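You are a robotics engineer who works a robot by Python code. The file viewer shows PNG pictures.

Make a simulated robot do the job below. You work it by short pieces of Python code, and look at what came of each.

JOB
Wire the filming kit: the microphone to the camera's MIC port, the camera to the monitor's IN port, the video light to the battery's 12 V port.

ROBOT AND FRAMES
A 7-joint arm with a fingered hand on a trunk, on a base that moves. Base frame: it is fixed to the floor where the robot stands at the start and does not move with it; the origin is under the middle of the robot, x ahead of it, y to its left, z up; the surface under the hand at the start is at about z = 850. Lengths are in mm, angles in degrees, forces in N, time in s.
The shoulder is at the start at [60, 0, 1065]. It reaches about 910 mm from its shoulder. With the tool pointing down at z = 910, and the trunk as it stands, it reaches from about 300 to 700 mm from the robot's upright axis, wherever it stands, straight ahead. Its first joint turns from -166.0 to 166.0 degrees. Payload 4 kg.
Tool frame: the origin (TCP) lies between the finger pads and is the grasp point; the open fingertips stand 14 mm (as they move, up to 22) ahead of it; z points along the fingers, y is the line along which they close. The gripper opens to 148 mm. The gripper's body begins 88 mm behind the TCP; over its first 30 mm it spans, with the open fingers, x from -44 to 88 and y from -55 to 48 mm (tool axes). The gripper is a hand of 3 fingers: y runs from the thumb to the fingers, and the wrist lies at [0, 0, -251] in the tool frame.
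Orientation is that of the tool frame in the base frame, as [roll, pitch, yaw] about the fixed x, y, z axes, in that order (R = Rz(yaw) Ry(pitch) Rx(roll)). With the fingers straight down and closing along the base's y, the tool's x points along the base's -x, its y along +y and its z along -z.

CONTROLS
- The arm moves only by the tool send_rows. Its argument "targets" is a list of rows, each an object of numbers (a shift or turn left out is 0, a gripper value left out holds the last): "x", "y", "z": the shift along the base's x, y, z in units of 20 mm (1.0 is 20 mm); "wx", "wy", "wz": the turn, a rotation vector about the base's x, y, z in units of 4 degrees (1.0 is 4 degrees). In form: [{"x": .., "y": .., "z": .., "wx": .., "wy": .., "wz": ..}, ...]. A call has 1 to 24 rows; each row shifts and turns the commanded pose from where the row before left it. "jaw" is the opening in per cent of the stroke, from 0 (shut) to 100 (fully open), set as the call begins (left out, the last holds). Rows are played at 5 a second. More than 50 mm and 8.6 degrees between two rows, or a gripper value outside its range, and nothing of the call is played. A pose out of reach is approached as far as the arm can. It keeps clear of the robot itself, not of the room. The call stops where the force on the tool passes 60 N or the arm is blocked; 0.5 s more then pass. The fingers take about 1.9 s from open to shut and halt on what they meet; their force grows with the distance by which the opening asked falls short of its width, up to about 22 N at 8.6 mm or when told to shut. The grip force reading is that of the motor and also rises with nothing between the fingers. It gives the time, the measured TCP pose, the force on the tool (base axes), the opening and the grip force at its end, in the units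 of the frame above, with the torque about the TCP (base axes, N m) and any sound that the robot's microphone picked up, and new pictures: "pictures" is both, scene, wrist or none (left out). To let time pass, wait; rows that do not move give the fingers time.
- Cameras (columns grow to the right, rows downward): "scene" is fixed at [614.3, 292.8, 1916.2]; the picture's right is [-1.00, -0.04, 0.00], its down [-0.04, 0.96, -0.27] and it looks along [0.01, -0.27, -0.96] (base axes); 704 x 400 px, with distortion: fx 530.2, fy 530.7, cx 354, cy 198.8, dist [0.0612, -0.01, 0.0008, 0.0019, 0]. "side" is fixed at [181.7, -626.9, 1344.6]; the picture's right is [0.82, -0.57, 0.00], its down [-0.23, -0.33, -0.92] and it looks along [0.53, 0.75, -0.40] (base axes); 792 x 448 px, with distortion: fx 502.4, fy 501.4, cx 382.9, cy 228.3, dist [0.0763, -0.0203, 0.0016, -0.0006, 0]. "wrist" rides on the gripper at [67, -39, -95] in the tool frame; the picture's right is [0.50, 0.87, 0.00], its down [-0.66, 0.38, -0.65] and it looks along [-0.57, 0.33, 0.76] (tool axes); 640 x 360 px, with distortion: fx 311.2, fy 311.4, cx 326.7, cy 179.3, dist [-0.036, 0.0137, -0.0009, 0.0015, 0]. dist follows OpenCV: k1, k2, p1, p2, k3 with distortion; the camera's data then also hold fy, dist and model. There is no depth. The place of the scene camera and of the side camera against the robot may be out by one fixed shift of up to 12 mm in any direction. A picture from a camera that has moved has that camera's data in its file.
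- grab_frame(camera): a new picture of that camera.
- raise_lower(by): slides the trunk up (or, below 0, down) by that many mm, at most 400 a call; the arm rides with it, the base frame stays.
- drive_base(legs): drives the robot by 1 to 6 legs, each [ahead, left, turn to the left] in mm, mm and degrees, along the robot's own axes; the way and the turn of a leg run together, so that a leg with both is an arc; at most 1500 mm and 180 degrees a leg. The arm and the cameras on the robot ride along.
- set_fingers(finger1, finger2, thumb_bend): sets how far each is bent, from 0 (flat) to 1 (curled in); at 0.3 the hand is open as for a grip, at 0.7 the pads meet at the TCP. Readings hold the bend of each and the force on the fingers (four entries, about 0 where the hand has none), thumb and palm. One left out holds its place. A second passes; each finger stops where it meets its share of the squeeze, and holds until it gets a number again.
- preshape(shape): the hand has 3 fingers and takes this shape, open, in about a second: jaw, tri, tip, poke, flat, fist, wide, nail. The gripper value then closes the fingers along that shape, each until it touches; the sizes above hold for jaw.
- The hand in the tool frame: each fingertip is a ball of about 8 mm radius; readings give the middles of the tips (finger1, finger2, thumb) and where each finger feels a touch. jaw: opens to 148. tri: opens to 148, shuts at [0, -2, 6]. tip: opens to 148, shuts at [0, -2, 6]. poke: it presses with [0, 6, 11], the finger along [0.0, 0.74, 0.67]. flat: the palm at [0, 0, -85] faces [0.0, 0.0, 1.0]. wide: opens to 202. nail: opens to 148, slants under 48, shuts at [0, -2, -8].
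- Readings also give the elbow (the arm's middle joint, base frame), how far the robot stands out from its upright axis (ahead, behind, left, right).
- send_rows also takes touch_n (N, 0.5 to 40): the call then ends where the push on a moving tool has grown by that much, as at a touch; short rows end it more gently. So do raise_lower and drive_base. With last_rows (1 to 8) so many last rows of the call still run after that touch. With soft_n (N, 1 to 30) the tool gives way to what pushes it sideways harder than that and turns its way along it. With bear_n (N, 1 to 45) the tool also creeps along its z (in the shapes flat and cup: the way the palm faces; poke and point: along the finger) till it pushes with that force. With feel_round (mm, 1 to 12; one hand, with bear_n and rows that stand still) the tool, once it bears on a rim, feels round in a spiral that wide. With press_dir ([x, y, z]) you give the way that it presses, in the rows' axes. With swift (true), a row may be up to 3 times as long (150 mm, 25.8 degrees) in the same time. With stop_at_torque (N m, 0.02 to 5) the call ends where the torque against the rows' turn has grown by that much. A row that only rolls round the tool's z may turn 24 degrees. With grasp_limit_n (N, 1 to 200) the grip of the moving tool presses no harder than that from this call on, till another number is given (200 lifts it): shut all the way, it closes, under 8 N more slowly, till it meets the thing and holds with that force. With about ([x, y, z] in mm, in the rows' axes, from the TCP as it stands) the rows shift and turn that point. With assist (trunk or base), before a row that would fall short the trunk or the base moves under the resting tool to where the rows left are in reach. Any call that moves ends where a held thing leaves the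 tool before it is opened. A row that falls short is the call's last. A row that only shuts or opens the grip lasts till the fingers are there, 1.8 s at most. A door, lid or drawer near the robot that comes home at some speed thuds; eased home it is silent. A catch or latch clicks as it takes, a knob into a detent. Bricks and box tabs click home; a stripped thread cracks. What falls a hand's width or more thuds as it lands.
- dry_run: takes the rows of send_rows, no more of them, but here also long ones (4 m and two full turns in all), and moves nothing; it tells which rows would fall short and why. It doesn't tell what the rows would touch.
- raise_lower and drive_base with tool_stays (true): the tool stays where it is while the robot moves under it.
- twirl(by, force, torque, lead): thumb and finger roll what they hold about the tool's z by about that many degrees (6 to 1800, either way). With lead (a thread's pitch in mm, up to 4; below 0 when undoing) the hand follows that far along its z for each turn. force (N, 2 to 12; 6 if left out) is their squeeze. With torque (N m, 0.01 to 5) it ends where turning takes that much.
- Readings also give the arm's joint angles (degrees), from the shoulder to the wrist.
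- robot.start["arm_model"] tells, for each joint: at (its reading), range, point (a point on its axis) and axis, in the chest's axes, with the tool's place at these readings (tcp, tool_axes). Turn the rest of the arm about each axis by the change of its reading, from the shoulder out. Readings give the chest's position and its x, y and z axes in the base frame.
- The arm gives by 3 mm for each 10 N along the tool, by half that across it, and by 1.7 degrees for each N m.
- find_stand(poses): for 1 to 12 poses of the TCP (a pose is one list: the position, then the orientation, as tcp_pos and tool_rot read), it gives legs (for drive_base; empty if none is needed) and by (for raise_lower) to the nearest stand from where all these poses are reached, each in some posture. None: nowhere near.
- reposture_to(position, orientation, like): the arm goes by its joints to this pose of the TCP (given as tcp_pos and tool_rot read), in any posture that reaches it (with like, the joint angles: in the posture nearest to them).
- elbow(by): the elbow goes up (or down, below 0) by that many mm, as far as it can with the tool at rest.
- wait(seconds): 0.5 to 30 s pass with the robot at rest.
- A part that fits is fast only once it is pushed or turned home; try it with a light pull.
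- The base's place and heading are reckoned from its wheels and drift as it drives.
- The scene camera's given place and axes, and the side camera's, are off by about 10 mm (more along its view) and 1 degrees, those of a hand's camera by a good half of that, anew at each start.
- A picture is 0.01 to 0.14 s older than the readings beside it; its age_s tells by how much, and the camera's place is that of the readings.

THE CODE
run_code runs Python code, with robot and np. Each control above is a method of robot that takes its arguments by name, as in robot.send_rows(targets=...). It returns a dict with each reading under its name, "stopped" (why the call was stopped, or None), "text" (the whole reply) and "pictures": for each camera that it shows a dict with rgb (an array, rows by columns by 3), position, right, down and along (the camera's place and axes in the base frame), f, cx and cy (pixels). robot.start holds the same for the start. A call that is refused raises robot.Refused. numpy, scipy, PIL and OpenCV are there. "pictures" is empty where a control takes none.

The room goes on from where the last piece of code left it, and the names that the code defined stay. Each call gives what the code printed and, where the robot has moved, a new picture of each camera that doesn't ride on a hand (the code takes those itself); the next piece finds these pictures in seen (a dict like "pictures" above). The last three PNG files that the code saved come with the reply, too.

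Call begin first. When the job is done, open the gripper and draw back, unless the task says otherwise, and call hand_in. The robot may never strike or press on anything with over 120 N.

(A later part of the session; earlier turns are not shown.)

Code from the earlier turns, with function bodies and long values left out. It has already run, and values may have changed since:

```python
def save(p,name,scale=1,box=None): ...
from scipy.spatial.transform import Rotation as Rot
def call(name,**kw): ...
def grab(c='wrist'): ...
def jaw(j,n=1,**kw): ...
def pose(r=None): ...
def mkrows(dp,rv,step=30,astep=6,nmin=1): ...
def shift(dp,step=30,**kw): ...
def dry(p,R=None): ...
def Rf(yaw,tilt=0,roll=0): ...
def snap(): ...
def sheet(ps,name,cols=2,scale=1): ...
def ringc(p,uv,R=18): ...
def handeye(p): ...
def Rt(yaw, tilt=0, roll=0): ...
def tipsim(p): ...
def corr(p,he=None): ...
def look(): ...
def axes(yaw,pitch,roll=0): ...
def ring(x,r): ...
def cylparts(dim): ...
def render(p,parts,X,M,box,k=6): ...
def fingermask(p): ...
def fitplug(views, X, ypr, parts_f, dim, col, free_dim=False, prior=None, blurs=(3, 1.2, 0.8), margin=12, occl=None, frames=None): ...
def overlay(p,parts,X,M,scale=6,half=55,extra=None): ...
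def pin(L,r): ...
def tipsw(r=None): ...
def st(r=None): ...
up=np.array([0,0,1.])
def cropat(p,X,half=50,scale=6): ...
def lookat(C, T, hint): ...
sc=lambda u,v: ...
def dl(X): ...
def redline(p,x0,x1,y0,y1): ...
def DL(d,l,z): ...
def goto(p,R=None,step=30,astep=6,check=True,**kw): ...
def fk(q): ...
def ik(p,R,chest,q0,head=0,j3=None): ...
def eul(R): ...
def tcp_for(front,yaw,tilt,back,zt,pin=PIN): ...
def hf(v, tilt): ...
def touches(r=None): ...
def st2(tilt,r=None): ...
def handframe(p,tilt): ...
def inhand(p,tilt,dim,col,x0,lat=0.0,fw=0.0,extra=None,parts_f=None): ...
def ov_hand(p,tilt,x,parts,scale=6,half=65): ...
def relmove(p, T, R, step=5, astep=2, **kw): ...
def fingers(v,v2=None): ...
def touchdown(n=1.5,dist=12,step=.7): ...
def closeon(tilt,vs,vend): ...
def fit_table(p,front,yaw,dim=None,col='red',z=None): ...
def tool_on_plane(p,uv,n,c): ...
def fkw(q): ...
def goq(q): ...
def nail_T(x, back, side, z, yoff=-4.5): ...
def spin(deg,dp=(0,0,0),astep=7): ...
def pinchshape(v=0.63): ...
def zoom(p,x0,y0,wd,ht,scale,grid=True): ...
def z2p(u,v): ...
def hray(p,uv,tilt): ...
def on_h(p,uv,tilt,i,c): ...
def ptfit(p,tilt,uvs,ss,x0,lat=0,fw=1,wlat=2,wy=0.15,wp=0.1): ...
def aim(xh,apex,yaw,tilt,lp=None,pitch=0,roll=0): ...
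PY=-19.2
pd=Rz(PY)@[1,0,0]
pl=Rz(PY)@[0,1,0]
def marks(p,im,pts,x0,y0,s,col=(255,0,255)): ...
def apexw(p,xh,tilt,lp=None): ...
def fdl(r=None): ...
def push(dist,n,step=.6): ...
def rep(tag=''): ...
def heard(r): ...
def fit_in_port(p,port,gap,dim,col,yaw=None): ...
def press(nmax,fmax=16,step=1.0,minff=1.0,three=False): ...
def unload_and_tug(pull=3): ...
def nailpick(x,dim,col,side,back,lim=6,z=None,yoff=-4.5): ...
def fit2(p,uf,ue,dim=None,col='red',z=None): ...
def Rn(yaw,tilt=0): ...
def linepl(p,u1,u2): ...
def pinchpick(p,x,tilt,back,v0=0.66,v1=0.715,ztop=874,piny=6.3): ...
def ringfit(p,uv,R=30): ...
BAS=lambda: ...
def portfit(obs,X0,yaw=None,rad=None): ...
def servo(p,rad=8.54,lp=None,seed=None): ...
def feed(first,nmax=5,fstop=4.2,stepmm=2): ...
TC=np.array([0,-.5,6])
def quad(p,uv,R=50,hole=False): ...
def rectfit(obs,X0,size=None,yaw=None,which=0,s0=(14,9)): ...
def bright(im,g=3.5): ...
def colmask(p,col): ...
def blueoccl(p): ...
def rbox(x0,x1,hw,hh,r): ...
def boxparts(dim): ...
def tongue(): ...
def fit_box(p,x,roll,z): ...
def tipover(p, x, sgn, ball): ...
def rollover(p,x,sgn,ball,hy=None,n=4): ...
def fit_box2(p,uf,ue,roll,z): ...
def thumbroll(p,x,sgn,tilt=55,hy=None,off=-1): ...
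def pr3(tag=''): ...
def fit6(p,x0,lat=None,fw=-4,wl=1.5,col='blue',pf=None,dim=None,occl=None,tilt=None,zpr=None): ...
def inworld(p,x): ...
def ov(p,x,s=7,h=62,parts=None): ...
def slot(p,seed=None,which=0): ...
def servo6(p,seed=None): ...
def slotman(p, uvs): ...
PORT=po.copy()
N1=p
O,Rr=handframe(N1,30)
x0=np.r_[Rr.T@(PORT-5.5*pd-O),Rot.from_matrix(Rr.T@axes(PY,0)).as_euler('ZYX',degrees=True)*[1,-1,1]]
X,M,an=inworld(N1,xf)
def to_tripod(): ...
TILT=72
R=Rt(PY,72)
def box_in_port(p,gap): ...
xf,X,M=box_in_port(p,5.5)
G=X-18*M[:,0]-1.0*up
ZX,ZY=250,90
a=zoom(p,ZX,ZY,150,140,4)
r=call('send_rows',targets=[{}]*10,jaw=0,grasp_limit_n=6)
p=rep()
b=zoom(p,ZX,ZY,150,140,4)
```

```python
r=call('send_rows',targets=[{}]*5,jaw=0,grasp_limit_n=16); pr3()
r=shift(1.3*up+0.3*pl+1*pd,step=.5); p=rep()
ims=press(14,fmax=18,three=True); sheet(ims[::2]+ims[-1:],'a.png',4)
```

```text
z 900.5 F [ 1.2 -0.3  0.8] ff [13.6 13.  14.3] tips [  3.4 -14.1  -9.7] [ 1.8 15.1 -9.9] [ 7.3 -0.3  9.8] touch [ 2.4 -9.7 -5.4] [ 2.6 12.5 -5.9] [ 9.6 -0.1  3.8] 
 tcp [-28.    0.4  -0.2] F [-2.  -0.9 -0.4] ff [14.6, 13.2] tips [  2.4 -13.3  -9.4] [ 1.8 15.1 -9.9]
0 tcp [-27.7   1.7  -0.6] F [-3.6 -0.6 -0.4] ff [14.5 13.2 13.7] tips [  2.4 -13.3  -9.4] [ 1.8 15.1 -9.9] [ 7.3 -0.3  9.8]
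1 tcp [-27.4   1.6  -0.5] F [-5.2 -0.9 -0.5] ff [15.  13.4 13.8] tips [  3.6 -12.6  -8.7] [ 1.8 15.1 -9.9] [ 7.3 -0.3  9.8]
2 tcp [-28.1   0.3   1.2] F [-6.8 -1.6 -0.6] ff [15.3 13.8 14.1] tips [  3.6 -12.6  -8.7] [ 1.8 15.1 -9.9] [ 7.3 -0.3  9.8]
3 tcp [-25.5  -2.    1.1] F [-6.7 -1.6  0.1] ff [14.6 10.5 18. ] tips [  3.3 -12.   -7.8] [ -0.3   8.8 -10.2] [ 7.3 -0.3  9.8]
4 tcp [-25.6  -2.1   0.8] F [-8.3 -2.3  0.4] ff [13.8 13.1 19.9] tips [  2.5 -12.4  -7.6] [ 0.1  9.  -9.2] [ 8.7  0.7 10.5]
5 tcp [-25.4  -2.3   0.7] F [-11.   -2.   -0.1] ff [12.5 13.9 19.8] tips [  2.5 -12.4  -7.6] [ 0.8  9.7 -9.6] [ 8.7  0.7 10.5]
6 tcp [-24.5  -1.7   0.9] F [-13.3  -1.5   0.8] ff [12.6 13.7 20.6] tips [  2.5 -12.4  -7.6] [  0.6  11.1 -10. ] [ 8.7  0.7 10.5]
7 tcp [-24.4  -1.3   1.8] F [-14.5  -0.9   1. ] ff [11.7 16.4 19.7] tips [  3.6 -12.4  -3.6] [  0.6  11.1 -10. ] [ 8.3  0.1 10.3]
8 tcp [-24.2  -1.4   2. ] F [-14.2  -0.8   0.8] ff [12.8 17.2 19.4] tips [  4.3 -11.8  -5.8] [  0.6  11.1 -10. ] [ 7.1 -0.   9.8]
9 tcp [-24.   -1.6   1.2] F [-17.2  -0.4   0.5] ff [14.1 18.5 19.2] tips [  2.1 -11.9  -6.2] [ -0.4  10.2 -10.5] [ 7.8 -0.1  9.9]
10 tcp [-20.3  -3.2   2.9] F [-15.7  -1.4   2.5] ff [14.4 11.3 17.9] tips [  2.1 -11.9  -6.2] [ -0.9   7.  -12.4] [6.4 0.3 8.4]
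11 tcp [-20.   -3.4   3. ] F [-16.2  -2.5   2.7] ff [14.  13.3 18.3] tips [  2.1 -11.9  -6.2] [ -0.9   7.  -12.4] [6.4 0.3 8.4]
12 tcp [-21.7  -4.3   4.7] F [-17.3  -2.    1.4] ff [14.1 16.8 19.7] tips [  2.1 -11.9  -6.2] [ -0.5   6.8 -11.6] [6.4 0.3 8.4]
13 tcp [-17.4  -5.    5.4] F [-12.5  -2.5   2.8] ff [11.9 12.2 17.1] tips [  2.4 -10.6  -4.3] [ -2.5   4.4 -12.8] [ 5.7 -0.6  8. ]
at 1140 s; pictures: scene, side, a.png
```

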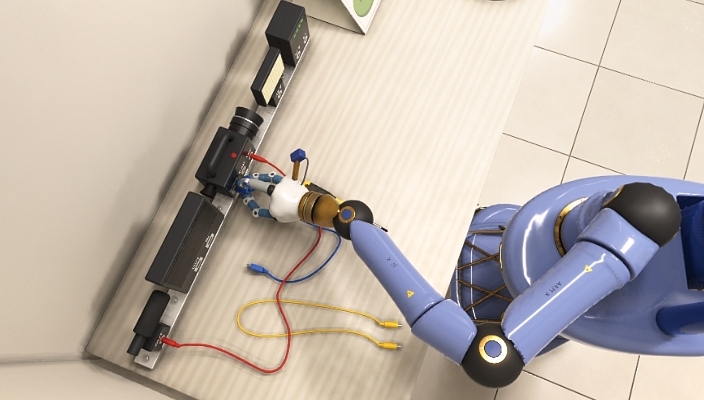

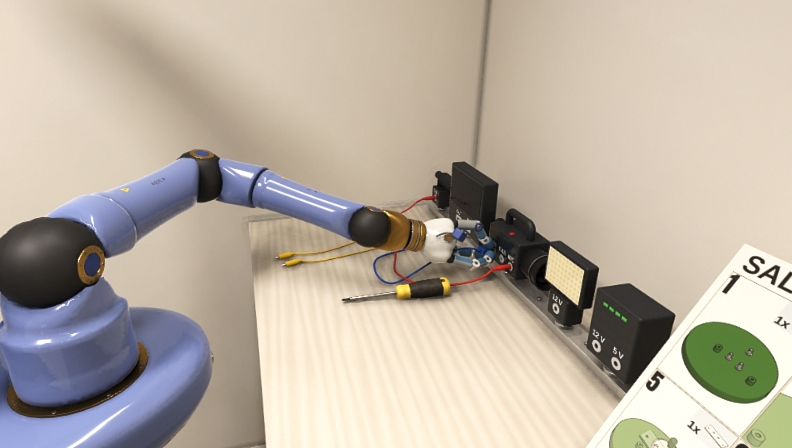

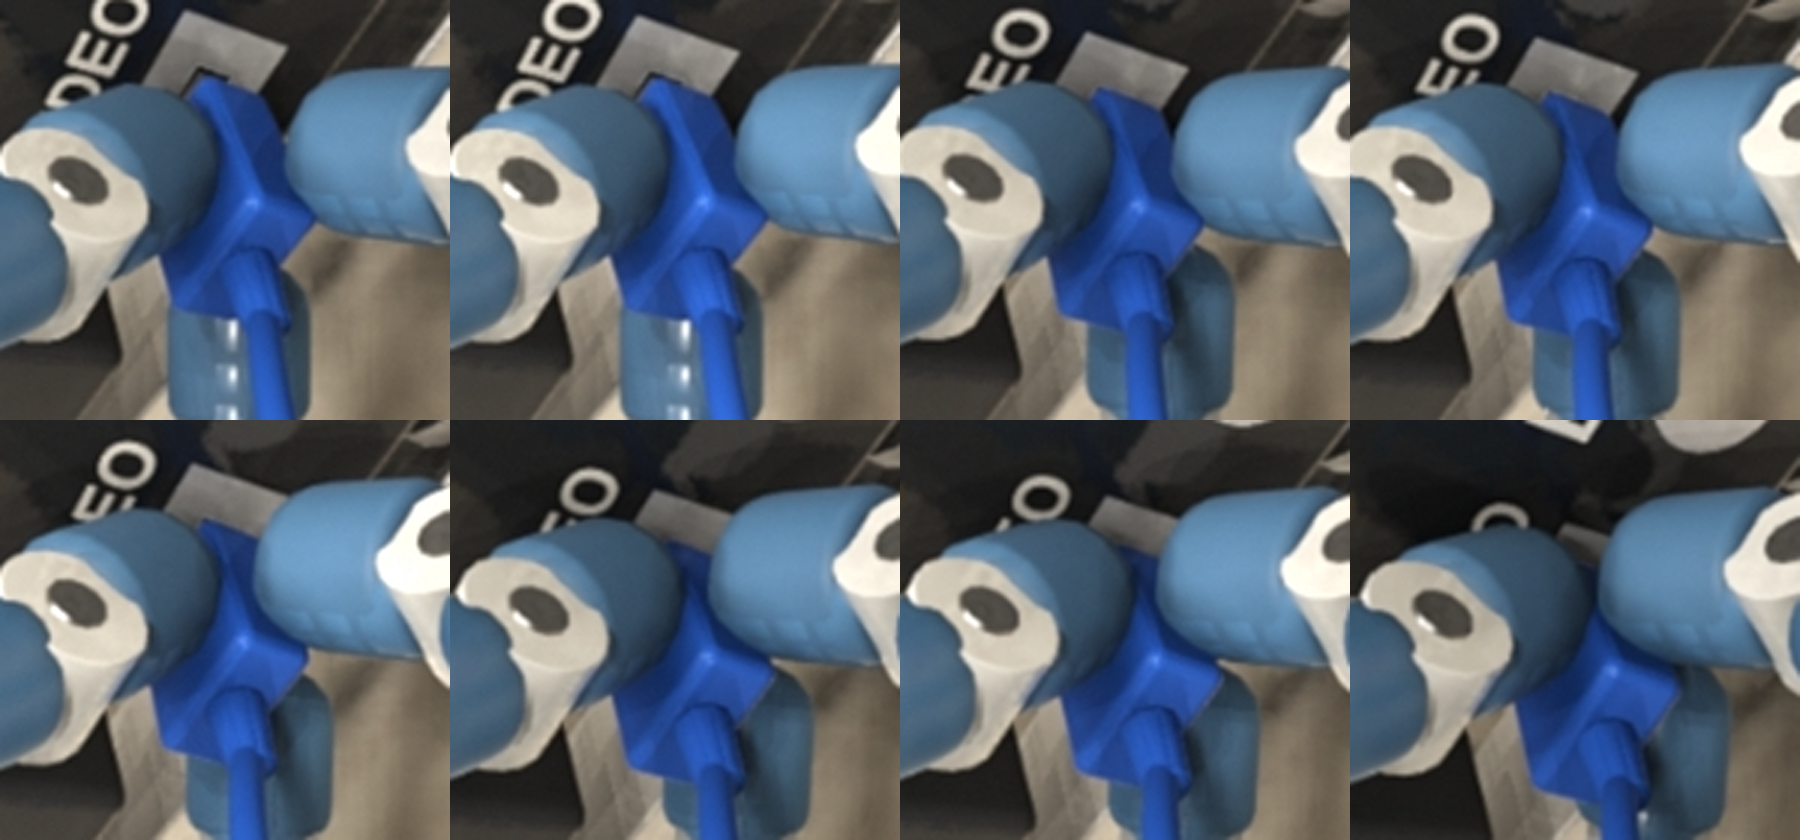

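```python
def unload(th=-1.5):
    for i in range(20):
        F=fdl()
        if F[0]>th: break
        r=call('send_rows',targets=mkrows(-1.0*pd+np.clip(F[1]*.2,-.5,.5)*pl+np.clip(F[2]*.2,-.5,.5)*up,[0,0,0],.6)+[{}]*2); heard(r)
    print('unloaded',i,fdl(),(pose()[0]-PORT)@BAS())
unload(); r=jaw(26,5); r=call('wait',seconds=.5); pr3()
r=goto(PORT-24*pd-R@TC+17*up-8*pd,R,step=4,astep=2,touch_n=3); heard(r); r=call('wait',seconds=.5); p=look()
xf,X,M=box_in_port(p,3); save(ov(p,xf,6,75),'a.png'); save(cropat(p,X,60,8),'b.png')
```

```text
unloaded 6 [ 0.6 -0.1 -0.7] [-19.   -7.7   3.1]
 z 904.3 F [-7.8  0.2 -2.4] ff [0. 0. 8.] tips [  2.2 -24.2 -14.7] [  0.8  24.2 -14.8] [13.2  0.2 22.2] touch None None [22.5  2.5 22.1] 
front [-1.9  0.7  0.5] [-17.   -0.7  -1.1]
crop origin 281 67 scale 8
at 1151 s; pictures: scene, side, a.png, b.png
```

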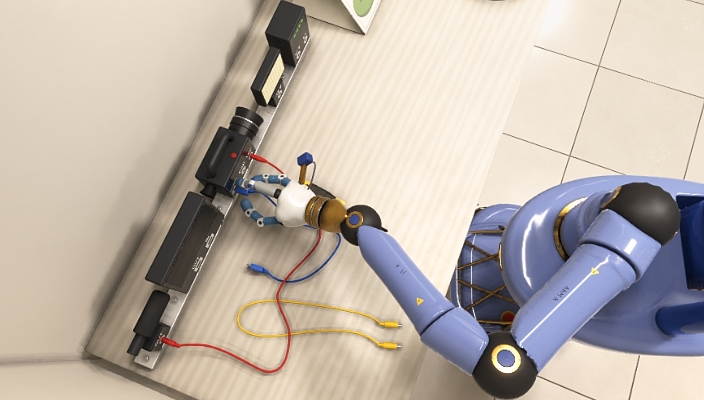

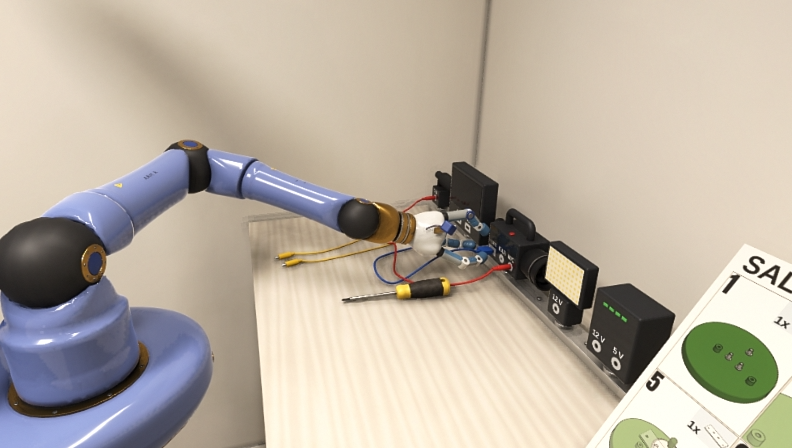

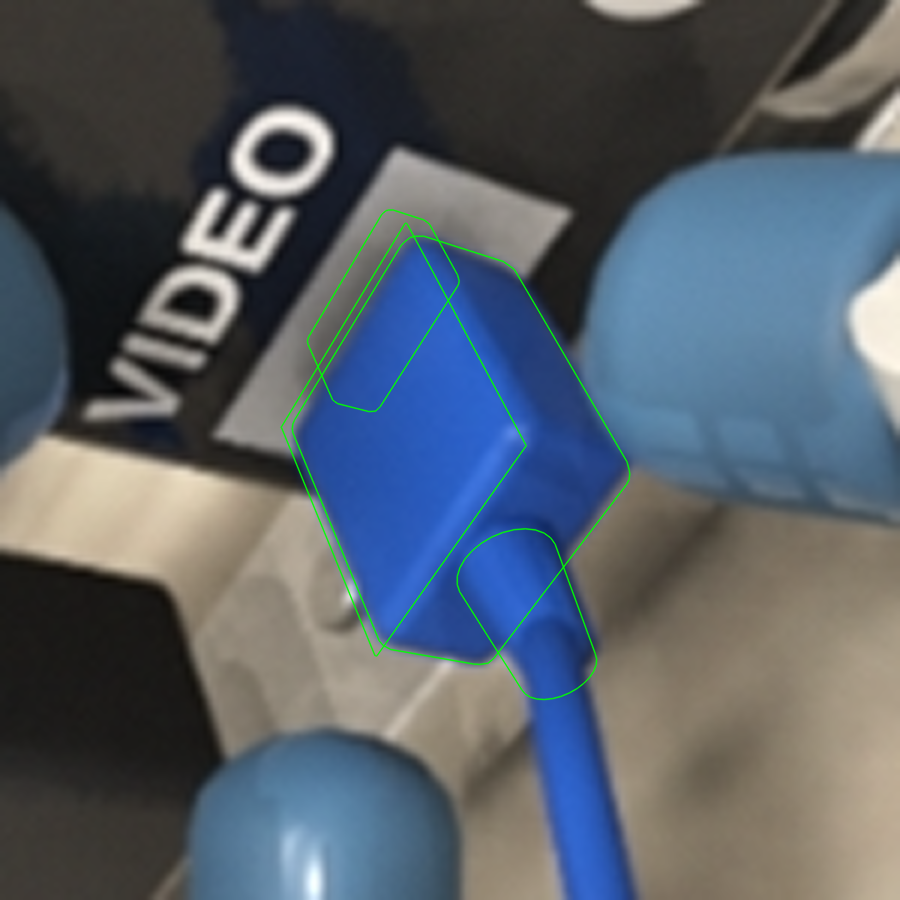

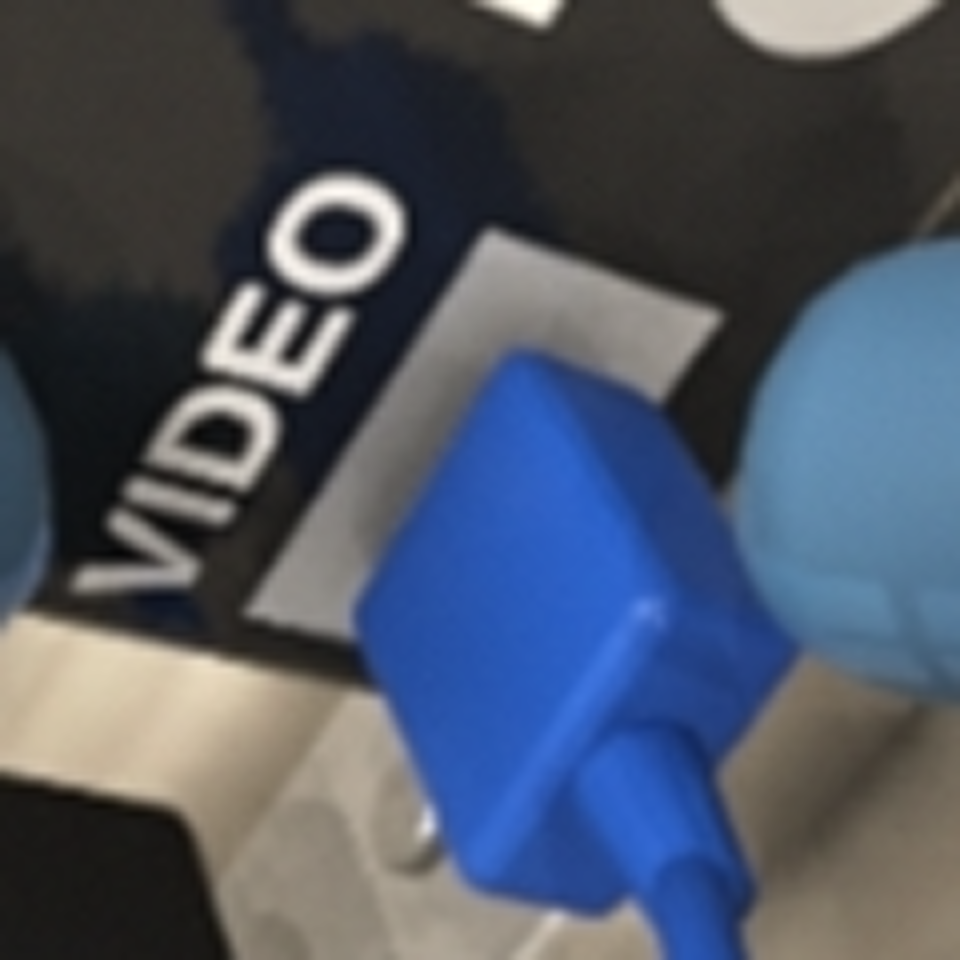

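```python
r=call('send_rows',targets=[{}],grasp_limit_n=200)
def rear_setup(p,X,M,v=0.68,gap=6):
    R=Rt(PY,TILT); B=X-25.5*M[:,0]
    T=B-(9+gap)*pd-0.3*up-R@[0,5.5,6]
    r=relmove(p,T+10*up,R,3,1,touch_n=2); heard(r); r=shift(-10*up,step=2,touch_n=2); heard(r); q=rep(); a=zoom(q,ZX,ZY,150,140,4)
    r=fingers(v); pr3(); q=rep(); b=zoom(q,ZX,ZY,150,140,4)
    r=push(11,2,.7); heard(r); q=rep(); pr3(); sheet([a,b,zoom(q,ZX,ZY,150,140,4)],'a.png',3)
rear_setup(p,X,M)
```

```text
tcp [-45.6  -0.    7.9] F [-0.1  0.2 -0.2] ff [0.1, 0.0] tips [  2.2 -24.2 -14.7] [  0.8  24.2 -14.8]
 z 908.8 F [-0.1  0.   0. ] ff [0.1 0.1 0. ] tips [  4.4 -11.1  -7.6] [ 4.1 10.2 -7.2] [14.  -0.  23.9] touch 
 tcp [-45.6  -0.1   7.9] F [-0.3 -0.4 -0.6] ff [0.1, 0.1] tips [  4.4 -11.1  -7.6] [ 4.  10.  -7.3]
  stopped: stopped in row 6: the force on the tool changed by as much as was aske
 tcp [-43.4  -0.6   6.6] F [-1.8  0.5 -0.4] ff [0.1, 1.6] tips [  4.4 -11.1  -7.6] [ 4.  10.  -7.3]
 z 907.7 F [-1.8  0.5 -0.4] ff [0.1 1.6 0.1] tips [  4.4 -11.1  -7.6] [ 4.  10.  -7.3] [14.  -0.  23.9] touch None [14.  11.  -7.4] None
at 1158 s; pictures: scene, side, a.png
```

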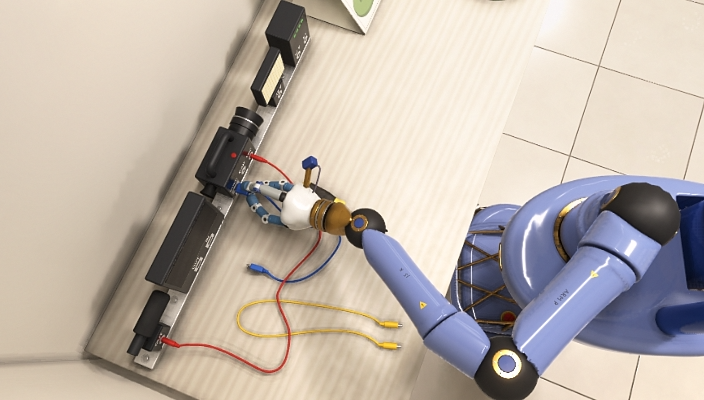

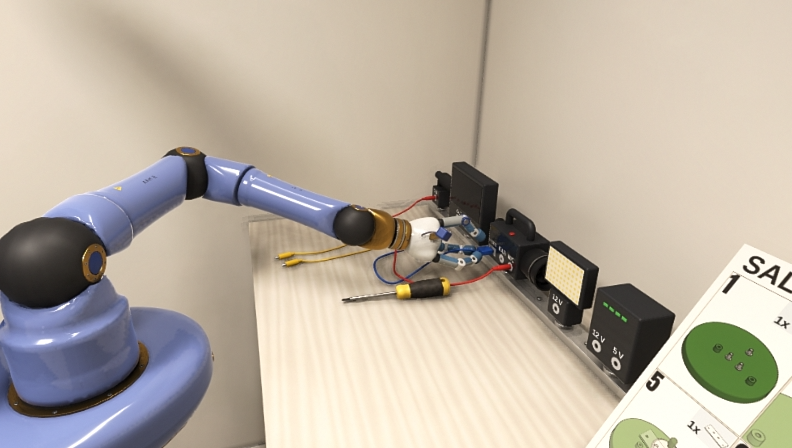

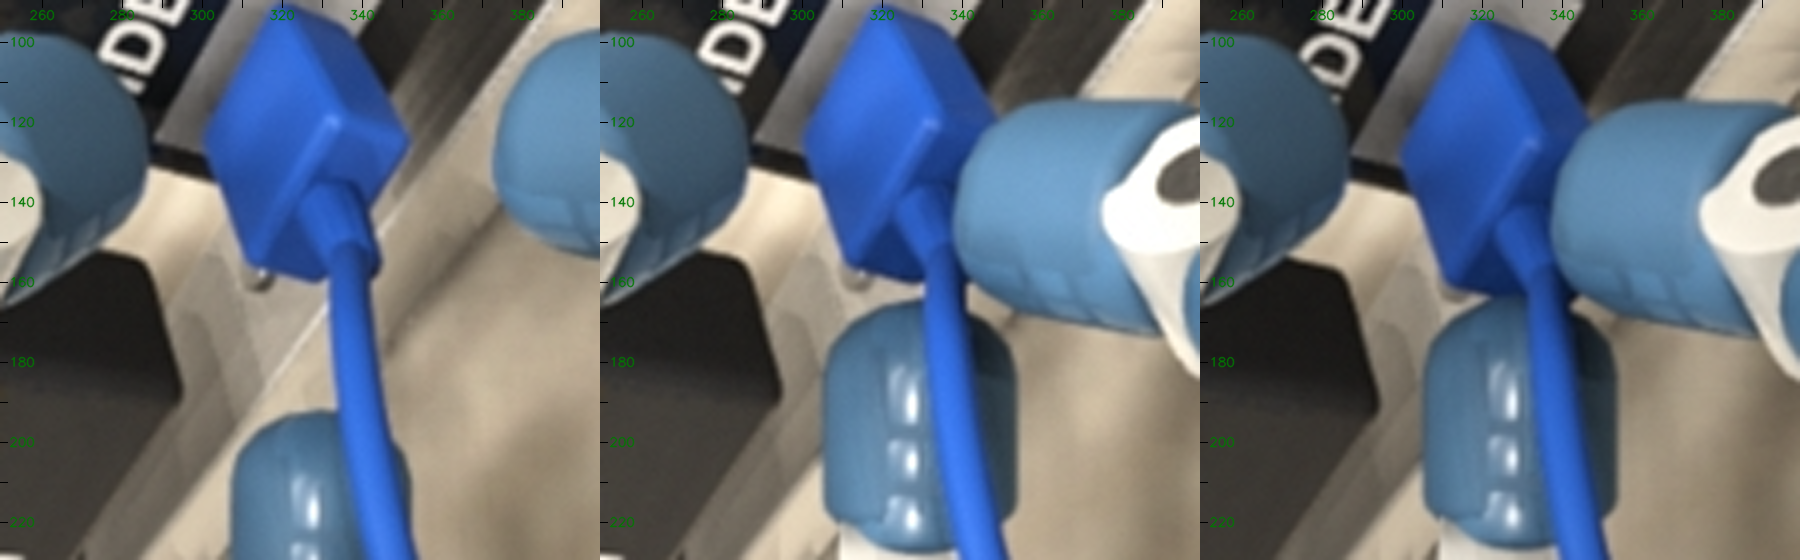

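```python
r=shift(-1.2*pd,step=.6); r=fingers(0.70); pr3()
def press2(nmax,fmax,step=1.0):
    ims=[]
    for i in range(nmax):
        r=call('send_rows',targets=mkrows(step*pd,[0,0,0],.5)+[{}]*2); heard(r)
        print(i,(pose()[0]-PORT)@BAS(),end=' '); pr3(); ims.append(zoom(grab(),ZX,ZY,150,140,3,False))
        if r['stopped'] or 'heard' in r['text'] or fdl()[0]<-fmax: break
    return ims
ims=press2(14,22); sheet(ims[::2]+ims[-1:],'a.png',4)
```

```text
z 908.7 F [-1.5 -0.3 -0.1] ff [4.9 6.1 0. ] tips [ 5.2 -8.1 -3.5] [ 6.1  8.1 -5.4] [14.  -0.  23.9] touch [ 6.5 -2.  -3.2] [ 6.9  3.3 -3.4] None 
0 [-45.2  -0.9   8. ]  z 908.7 F [-2.5 -0.4 -0.2] ff [5.2 6.4 0. ] tips [ 4.5 -7.  -5. ] [ 4.7  9.2 -4.3] [14.  -0.  23.9] touch [ 6.3 -2.3 -2.9] [ 6.2  3.6 -3.8] None 
1 [-42.8  -0.1   7.8]  z 908.5 F [-3.4  0.4  0.5] ff [3.4 6.2 0. ] tips [ 3.9 -9.2 -8.5] [  3.9   7.6 -10.4] [14.  -0.  23.9] touch [  5.   -2.5 -10. ] [ 7.5  4.2 -8.3] None 
2 [-43.2   0.1   7.8]  z 908.5 F [-5.1  0.1  0.1] ff [4.4 5.5 0. ] tips [ 4.9 -6.9 -2.2] [ 6.6  9.5 -1.9] [14.  -0.  23.9] touch [ 6.  -0.7 -1.2] [ 5.3  3.8 -1.3] None 
3 [-40.7  -0.2   8.1]  z 908.8 F [-3.9  1.7  0.5] ff [3.5 8.2 0. ] tips [  2.7  -9.7 -11.2] [  3.2   7.3 -11.3] [14.  -0.  23.9] touch [  5.3  -3.7 -11.2] [  7.9   4.6 -10.7] None 
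4 [-41.   -0.5   7.9]  z 908.6 F [-6.2  0.7 -0.1] ff [4.3 9.4 0. ] tips [ 3.9 -9.  -9.6] [  3.7   7.1 -11. ] [14.  -0.  23.9] touch [ 5.8 -4.4 -8.9] [ 8.4  3.4 -8.9] None 
   heard: snap
5 [-40.5   0.1   8.3]  z 909.0 F [-8.3  0.2  0.6] ff [4.7 9.7 0. ] tips [ 5.4 -7.  -2.2] [ 5.4  9.7 -0.4] [14.  -0.  23.9] touch [ 6.6 -2.3 -1.1] [9.1 7.4 0.3] None
at 1167 s; pictures: scene, side, a.png
```

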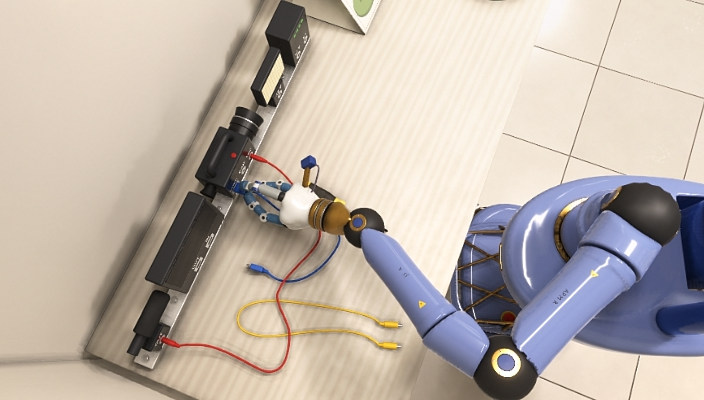

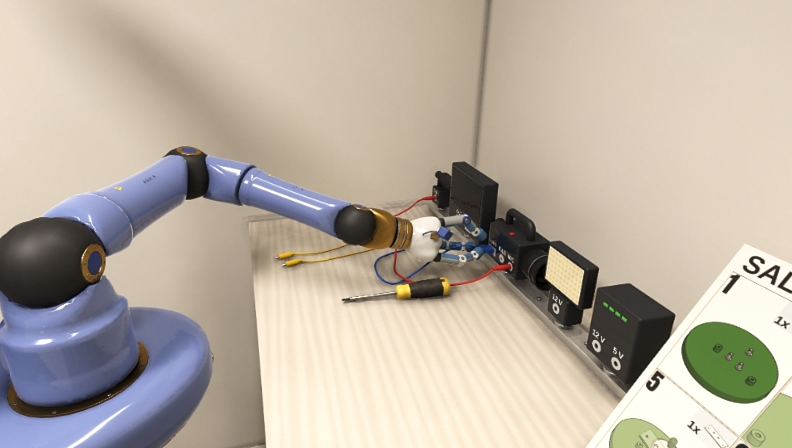

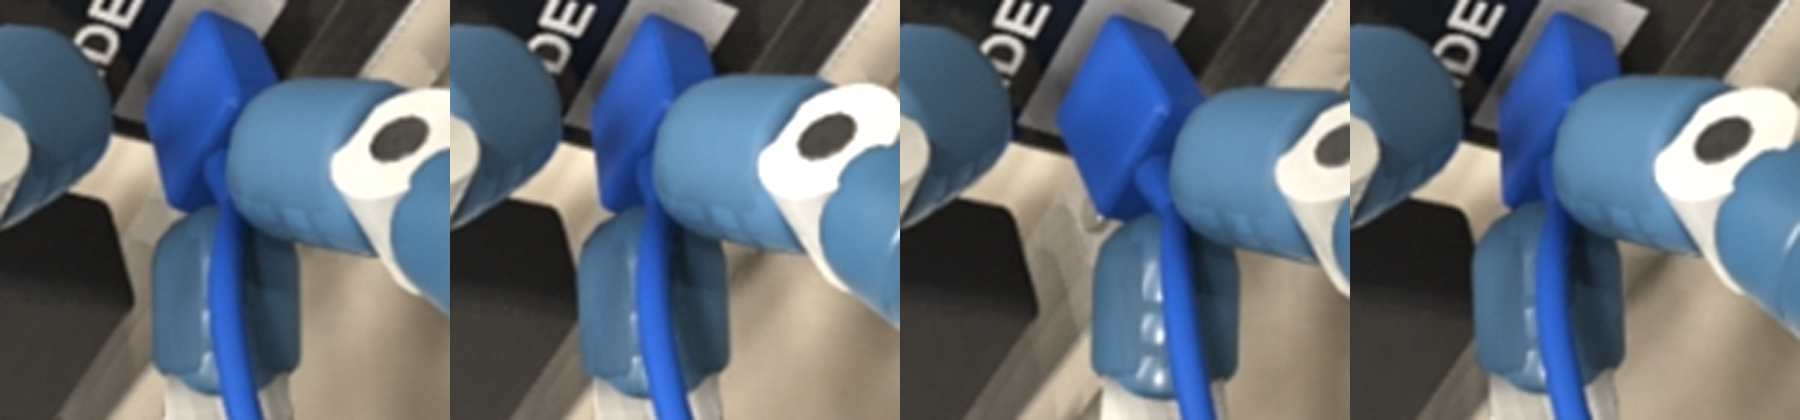

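```python
r=shift(-3*pd,step=1); r=fingers(0.675); r=call('wait',seconds=.5); pr3(); q=look(); xf,X,M=box_in_port(q,1); a=ov(q,xf,5,75)
r=shift(-2*pd,step=1); r=fingers(0.688); pr3()
r=push(8,2,.7); heard(r); pr3()
ims=press2(8,13); sheet(ims,'b.png',4); save(a,'a.png')
```

```text
z 909.4 F [-0.  -0.2  0. ] ff [0.  0.2 0.1] tips [  4.  -12.3  -8.3] [ 4.8 11.9 -8. ] [14.  -0.  23.9] touch 
front [-5.9 -4.   4.4] [-31.3   9.5  -6.8]
 z 908.3 F [0.1 0.5 0.1] ff [0.  0.2 0.1] tips [  3.7 -10.7  -7.6] [ 4.3 10.7 -8. ] [14.  -0.  23.9] touch 
  stopped: stopped in row 6: the force on the tool changed by as much as was aske
 z 907.6 F [0.4 0.4 0.8] ff [0.  0.6 0.1] tips [  3.7 -10.7  -7.6] [ 4.2 10.2 -6.8] [14.  -0.  23.9] touch None [ 4.4  2.4 -8.1] None stopped in row 6: the force on the tool chang
0 [-42.2   0.1   7.2]  z 907.9 F [-2.8  1.  -0.5] ff [0.2 3.2 0.1] tips [  4.7 -10.6  -7.1] [ 5.1 10.3 -7.5] [14.  -0.  23.9] touch None [13.6  8.5 -6.7] None 
1 [-40.8   1.3   7.4]  z 908.1 F [-5.8  2.1 -0.5] ff [0.  5.7 0.1] tips [  4.9 -10.   -7. ] [ 4.9 10.  -3.9] [14.  -0.  23.9] touch None [13.2 10.4 -2.1] None 
2 [-38.6   0.3   5. ]  z 905.7 F [-2.6  1.1 -2.8] ff [0.1 7.2 0. ] tips [  4.8 -10.   -6.5] [ 4.2  8.5 -6.6] [14.  -0.  23.9] touch None [14.1  9.6 -5.2] None 
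3 [-38.7   0.9   7.3]  z 908.0 F [-4.6  3.6  0.1] ff [ 5.3 10.3  0. ] tips [  6.3 -14.   -7.5] [  3.9   7.9 -11.2] [14.  -0.  23.9] touch [ 13.6 -13.4  -9.8] [ 11.2   7.9 -11.6] None 
4 [-39.3  -2.1   5.9]  z 906.6 F [-7.6 -4.4  0.2] ff [ 2.4 10.7  0. ] tips [ 2.8 -7.3 -1.2] [ 5.1 11.9 -8.3] [14.  -0.  23.9] touch [10.6 -3.  -7.2] [11.6 12.8 -5.3] None 
5 [-39.3  -2.    5.9]  z 906.6 F [-11.1  -2.9   0.2] ff [ 2.7 11.6  0. ] tips [ 2.8 -7.3 -1.2] [ 5.1 11.9 -8.3] [14.  -0.  23.9] touch [10.9 -2.9 -5.7] [11.8 11.9 -5.6] None 
6 [-35.4  -2.    6.6]  z 907.3 F [-8.9 -3.  -0.4] ff [7.2 4.1 0. ] tips [ 2.3 -8.2 -2.6] [ 1.8 11.4 -9.6] [14.  -0.  23.9] touch [ 9.5 -4.  -5.3] [ 9.4 10.6 -7.8] None 
7 [-37.2  -0.    5.5]  z 906.2 F [-13.1  -0.8  -0.1] ff [ 5.  13.8  0. ] tips [  3.5 -10.   -1.8] [ 4.3  7.4 -7.9] [14.  -0.  23.9] touch [ 9.3 -6.6 -5.2] [10.   8.3 -5.4] None
at 1183 s; pictures: scene, side, b.png, a.png
```

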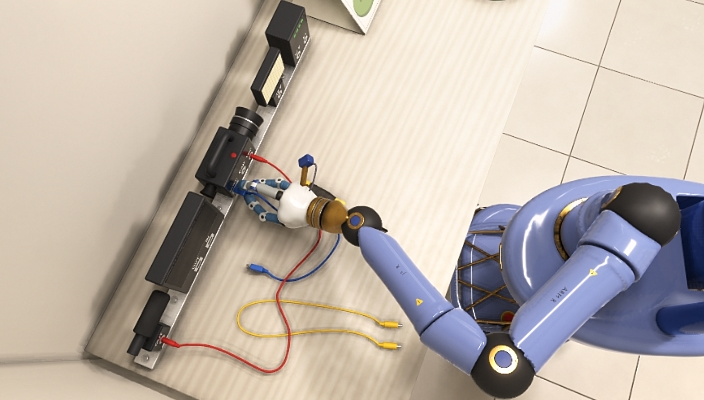

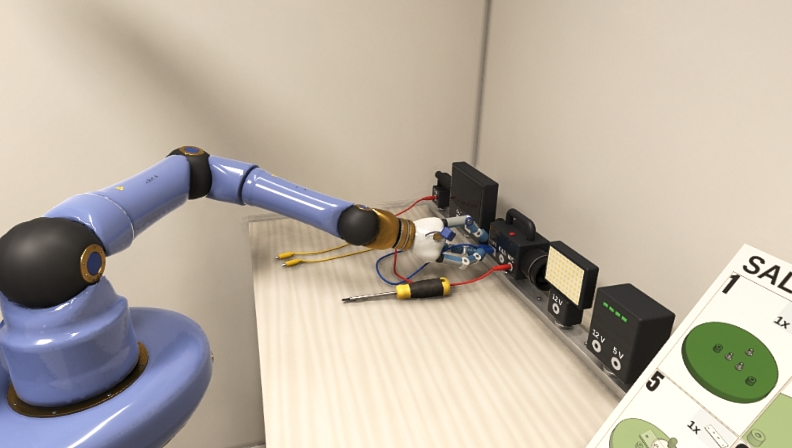

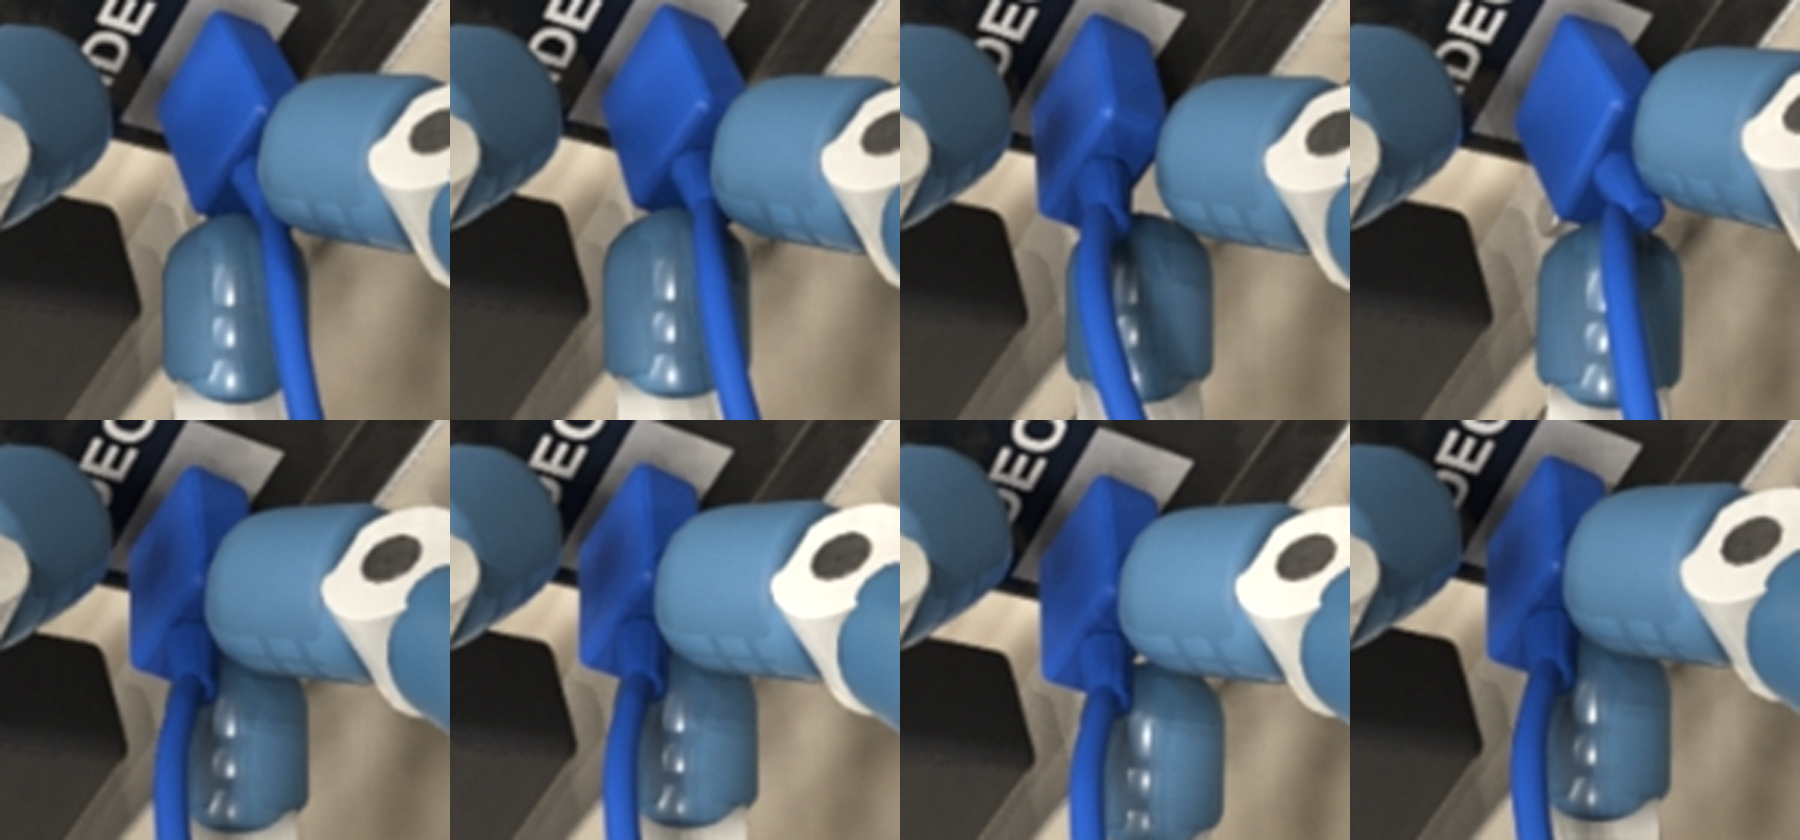

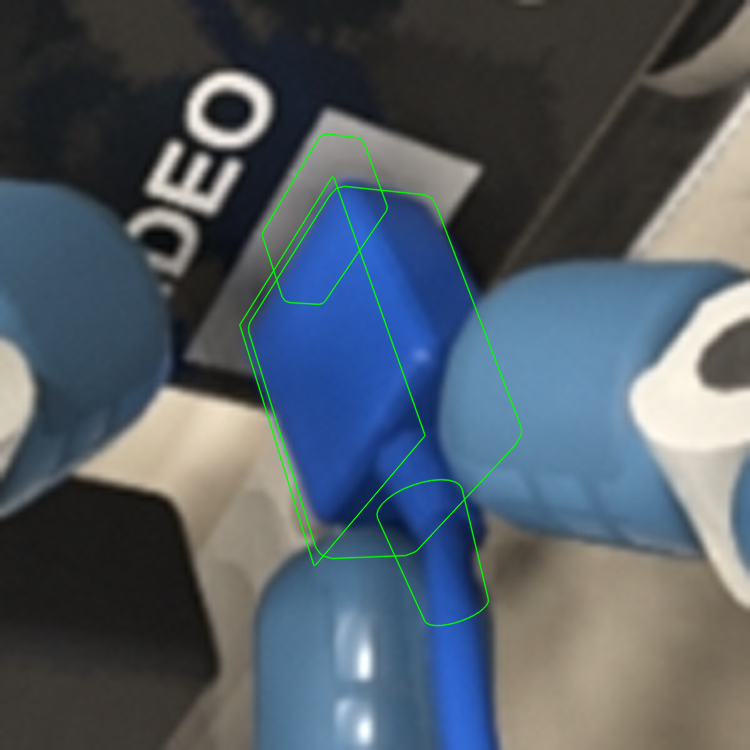

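```python
r=shift(-11*pd+1*pl,step=1); heard(r); r=fingers(0.60); r=call('wait',seconds=.5); pr3()
r=goto(PORT-24*pd-R@TC+17*up-8*pd,R,step=4,astep=2,touch_n=3); heard(r); r=call('wait',seconds=.5); p=look()
xf,X,M=box_in_port(p,1); sheet([ov(p,xf,6,75),cropat(p,X,75,6)],'a.png')
```

```text
STOPPED stopped in row 12: the held thing left the tool; the commanded pose is now the measured one
  stopped: stopped in row 12: the held thing left the tool; the commanded pose is
 z 907.4 F [-0.3  0.1 -0.1] ff [0.1 0.  0. ] tips [  2.  -23.2 -14.4] [  1.8  22.2 -14. ] [14.  -0.  23.9] touch 
front [-1.7 -0.6  0.6] [-24.8  -2.7  -0.6]
crop origin 263 50 scale 6
at 1189 s; pictures: scene, side, a.png
```

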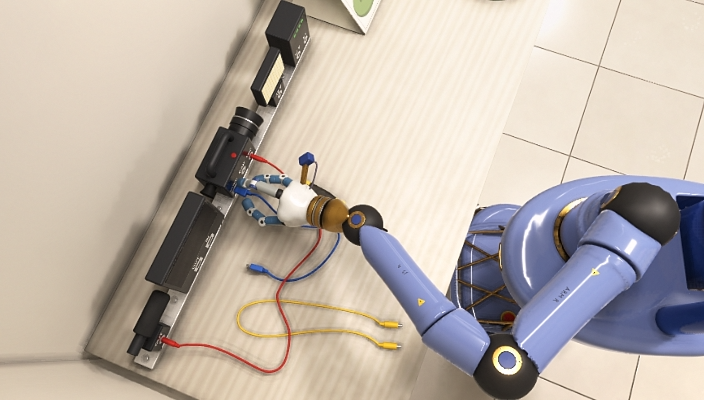

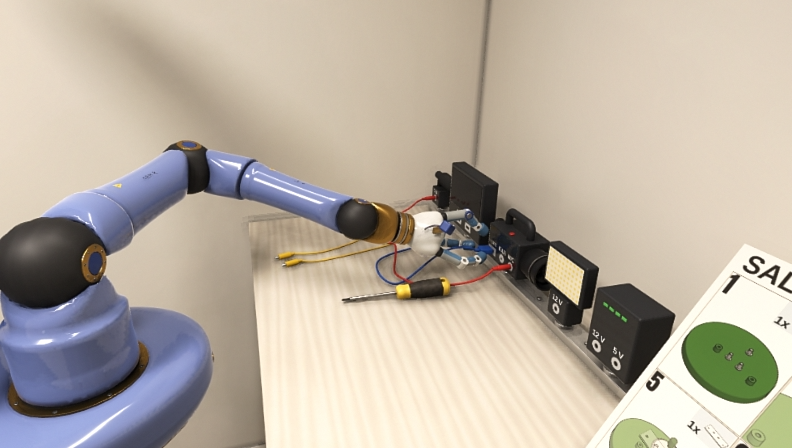

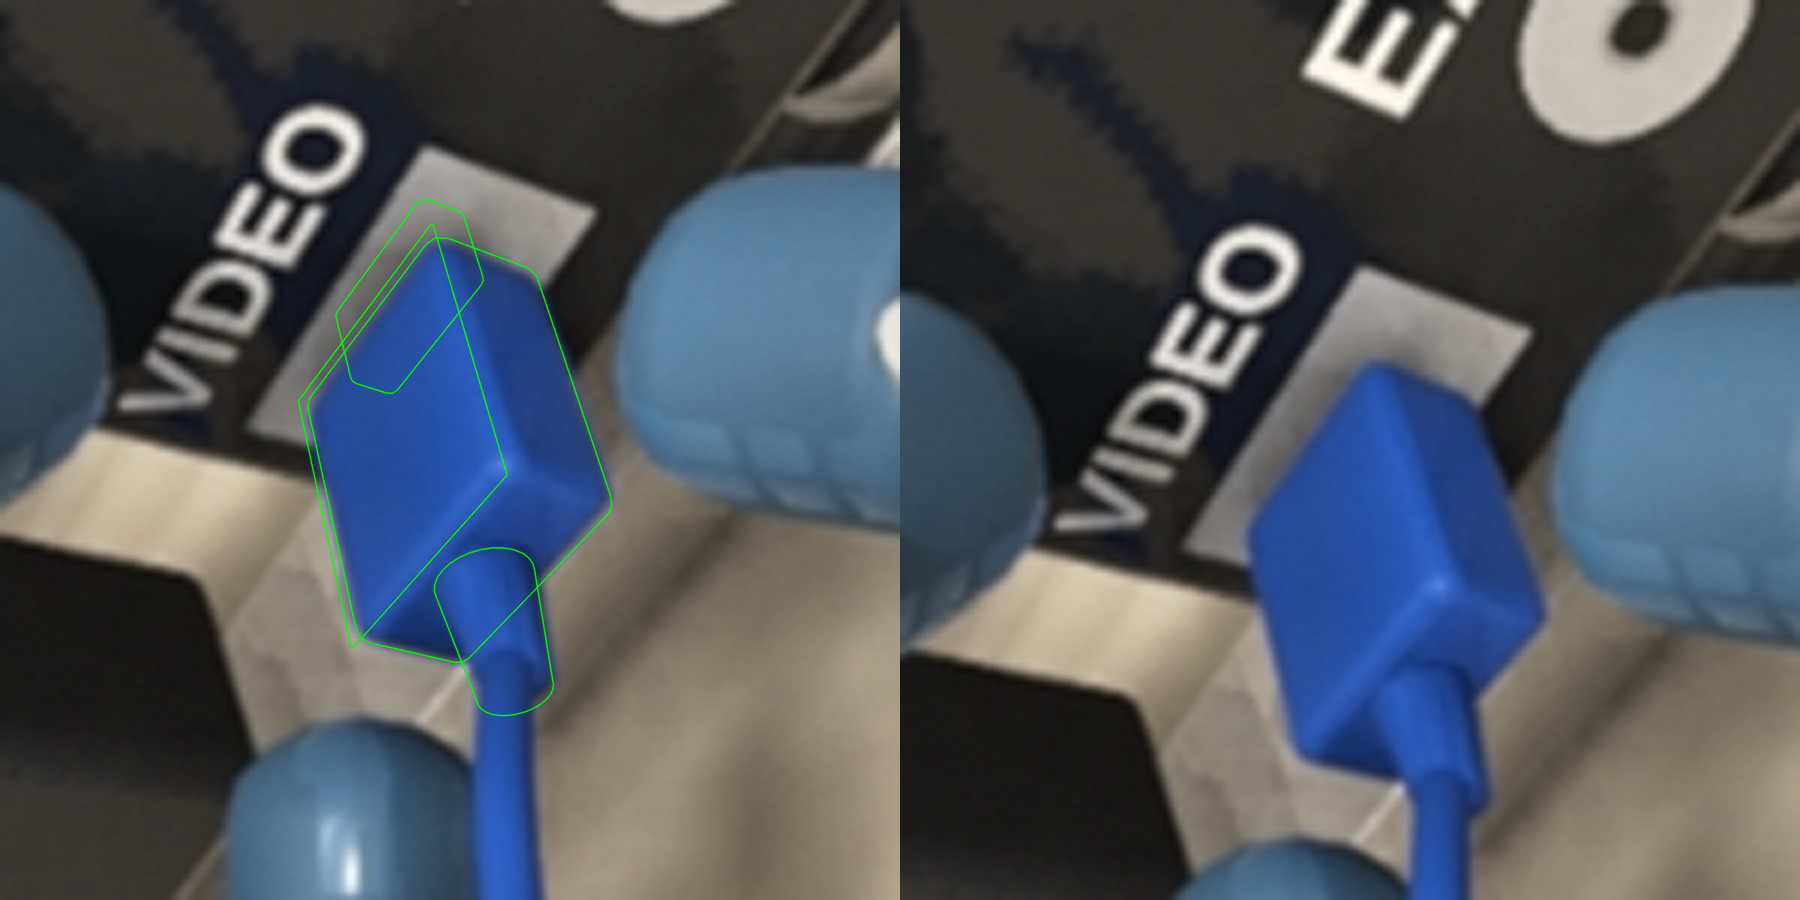

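```python
r=jaw(24,3); TILT=75; R=Rt(PY,75)
G=X-20*M[:,0]-5.2*up
r=relmove(p,G-R@TC,R,2,1,touch_n=2.5); heard(r); p=rep(); a=zoom(p,ZX,ZY-20,150,140,4)
r=call('send_rows',targets=[{}]*10,jaw=0,grasp_limit_n=6); heard(r); p=rep(); pr3(); b=zoom(p,ZX,ZY-20,150,140,4)
sheet([a,b],'a.png')
```

```text
tcp [-27.6   2.2  -2.5] F [ 0.1 -0.1 -0.4] ff [0.0, 0.0] tips [  2.6 -21.9 -14.8] [  2.5  22.2 -13.9]
 tcp [-27.3   2.1  -2.4] F [ 1.  -0.1  0.1] ff [4.0, 4.1] tips [  3.8 -12.2  -8.2] [ 3.8 10.7 -8.4]
 z 898.7 F [ 1.  -0.1  0.1] ff [4.  4.1 7.9] tips [  3.8 -12.2  -8.2] [ 3.8 10.7 -8.4] [10.1 -0.2 13.7] touch [ 3.4 -8.6 -2.1] [ 3.8 11.1 -2.4] [ 9.2 -0.4  8.4]
at 1197 s; pictures: scene, side, a.png
```

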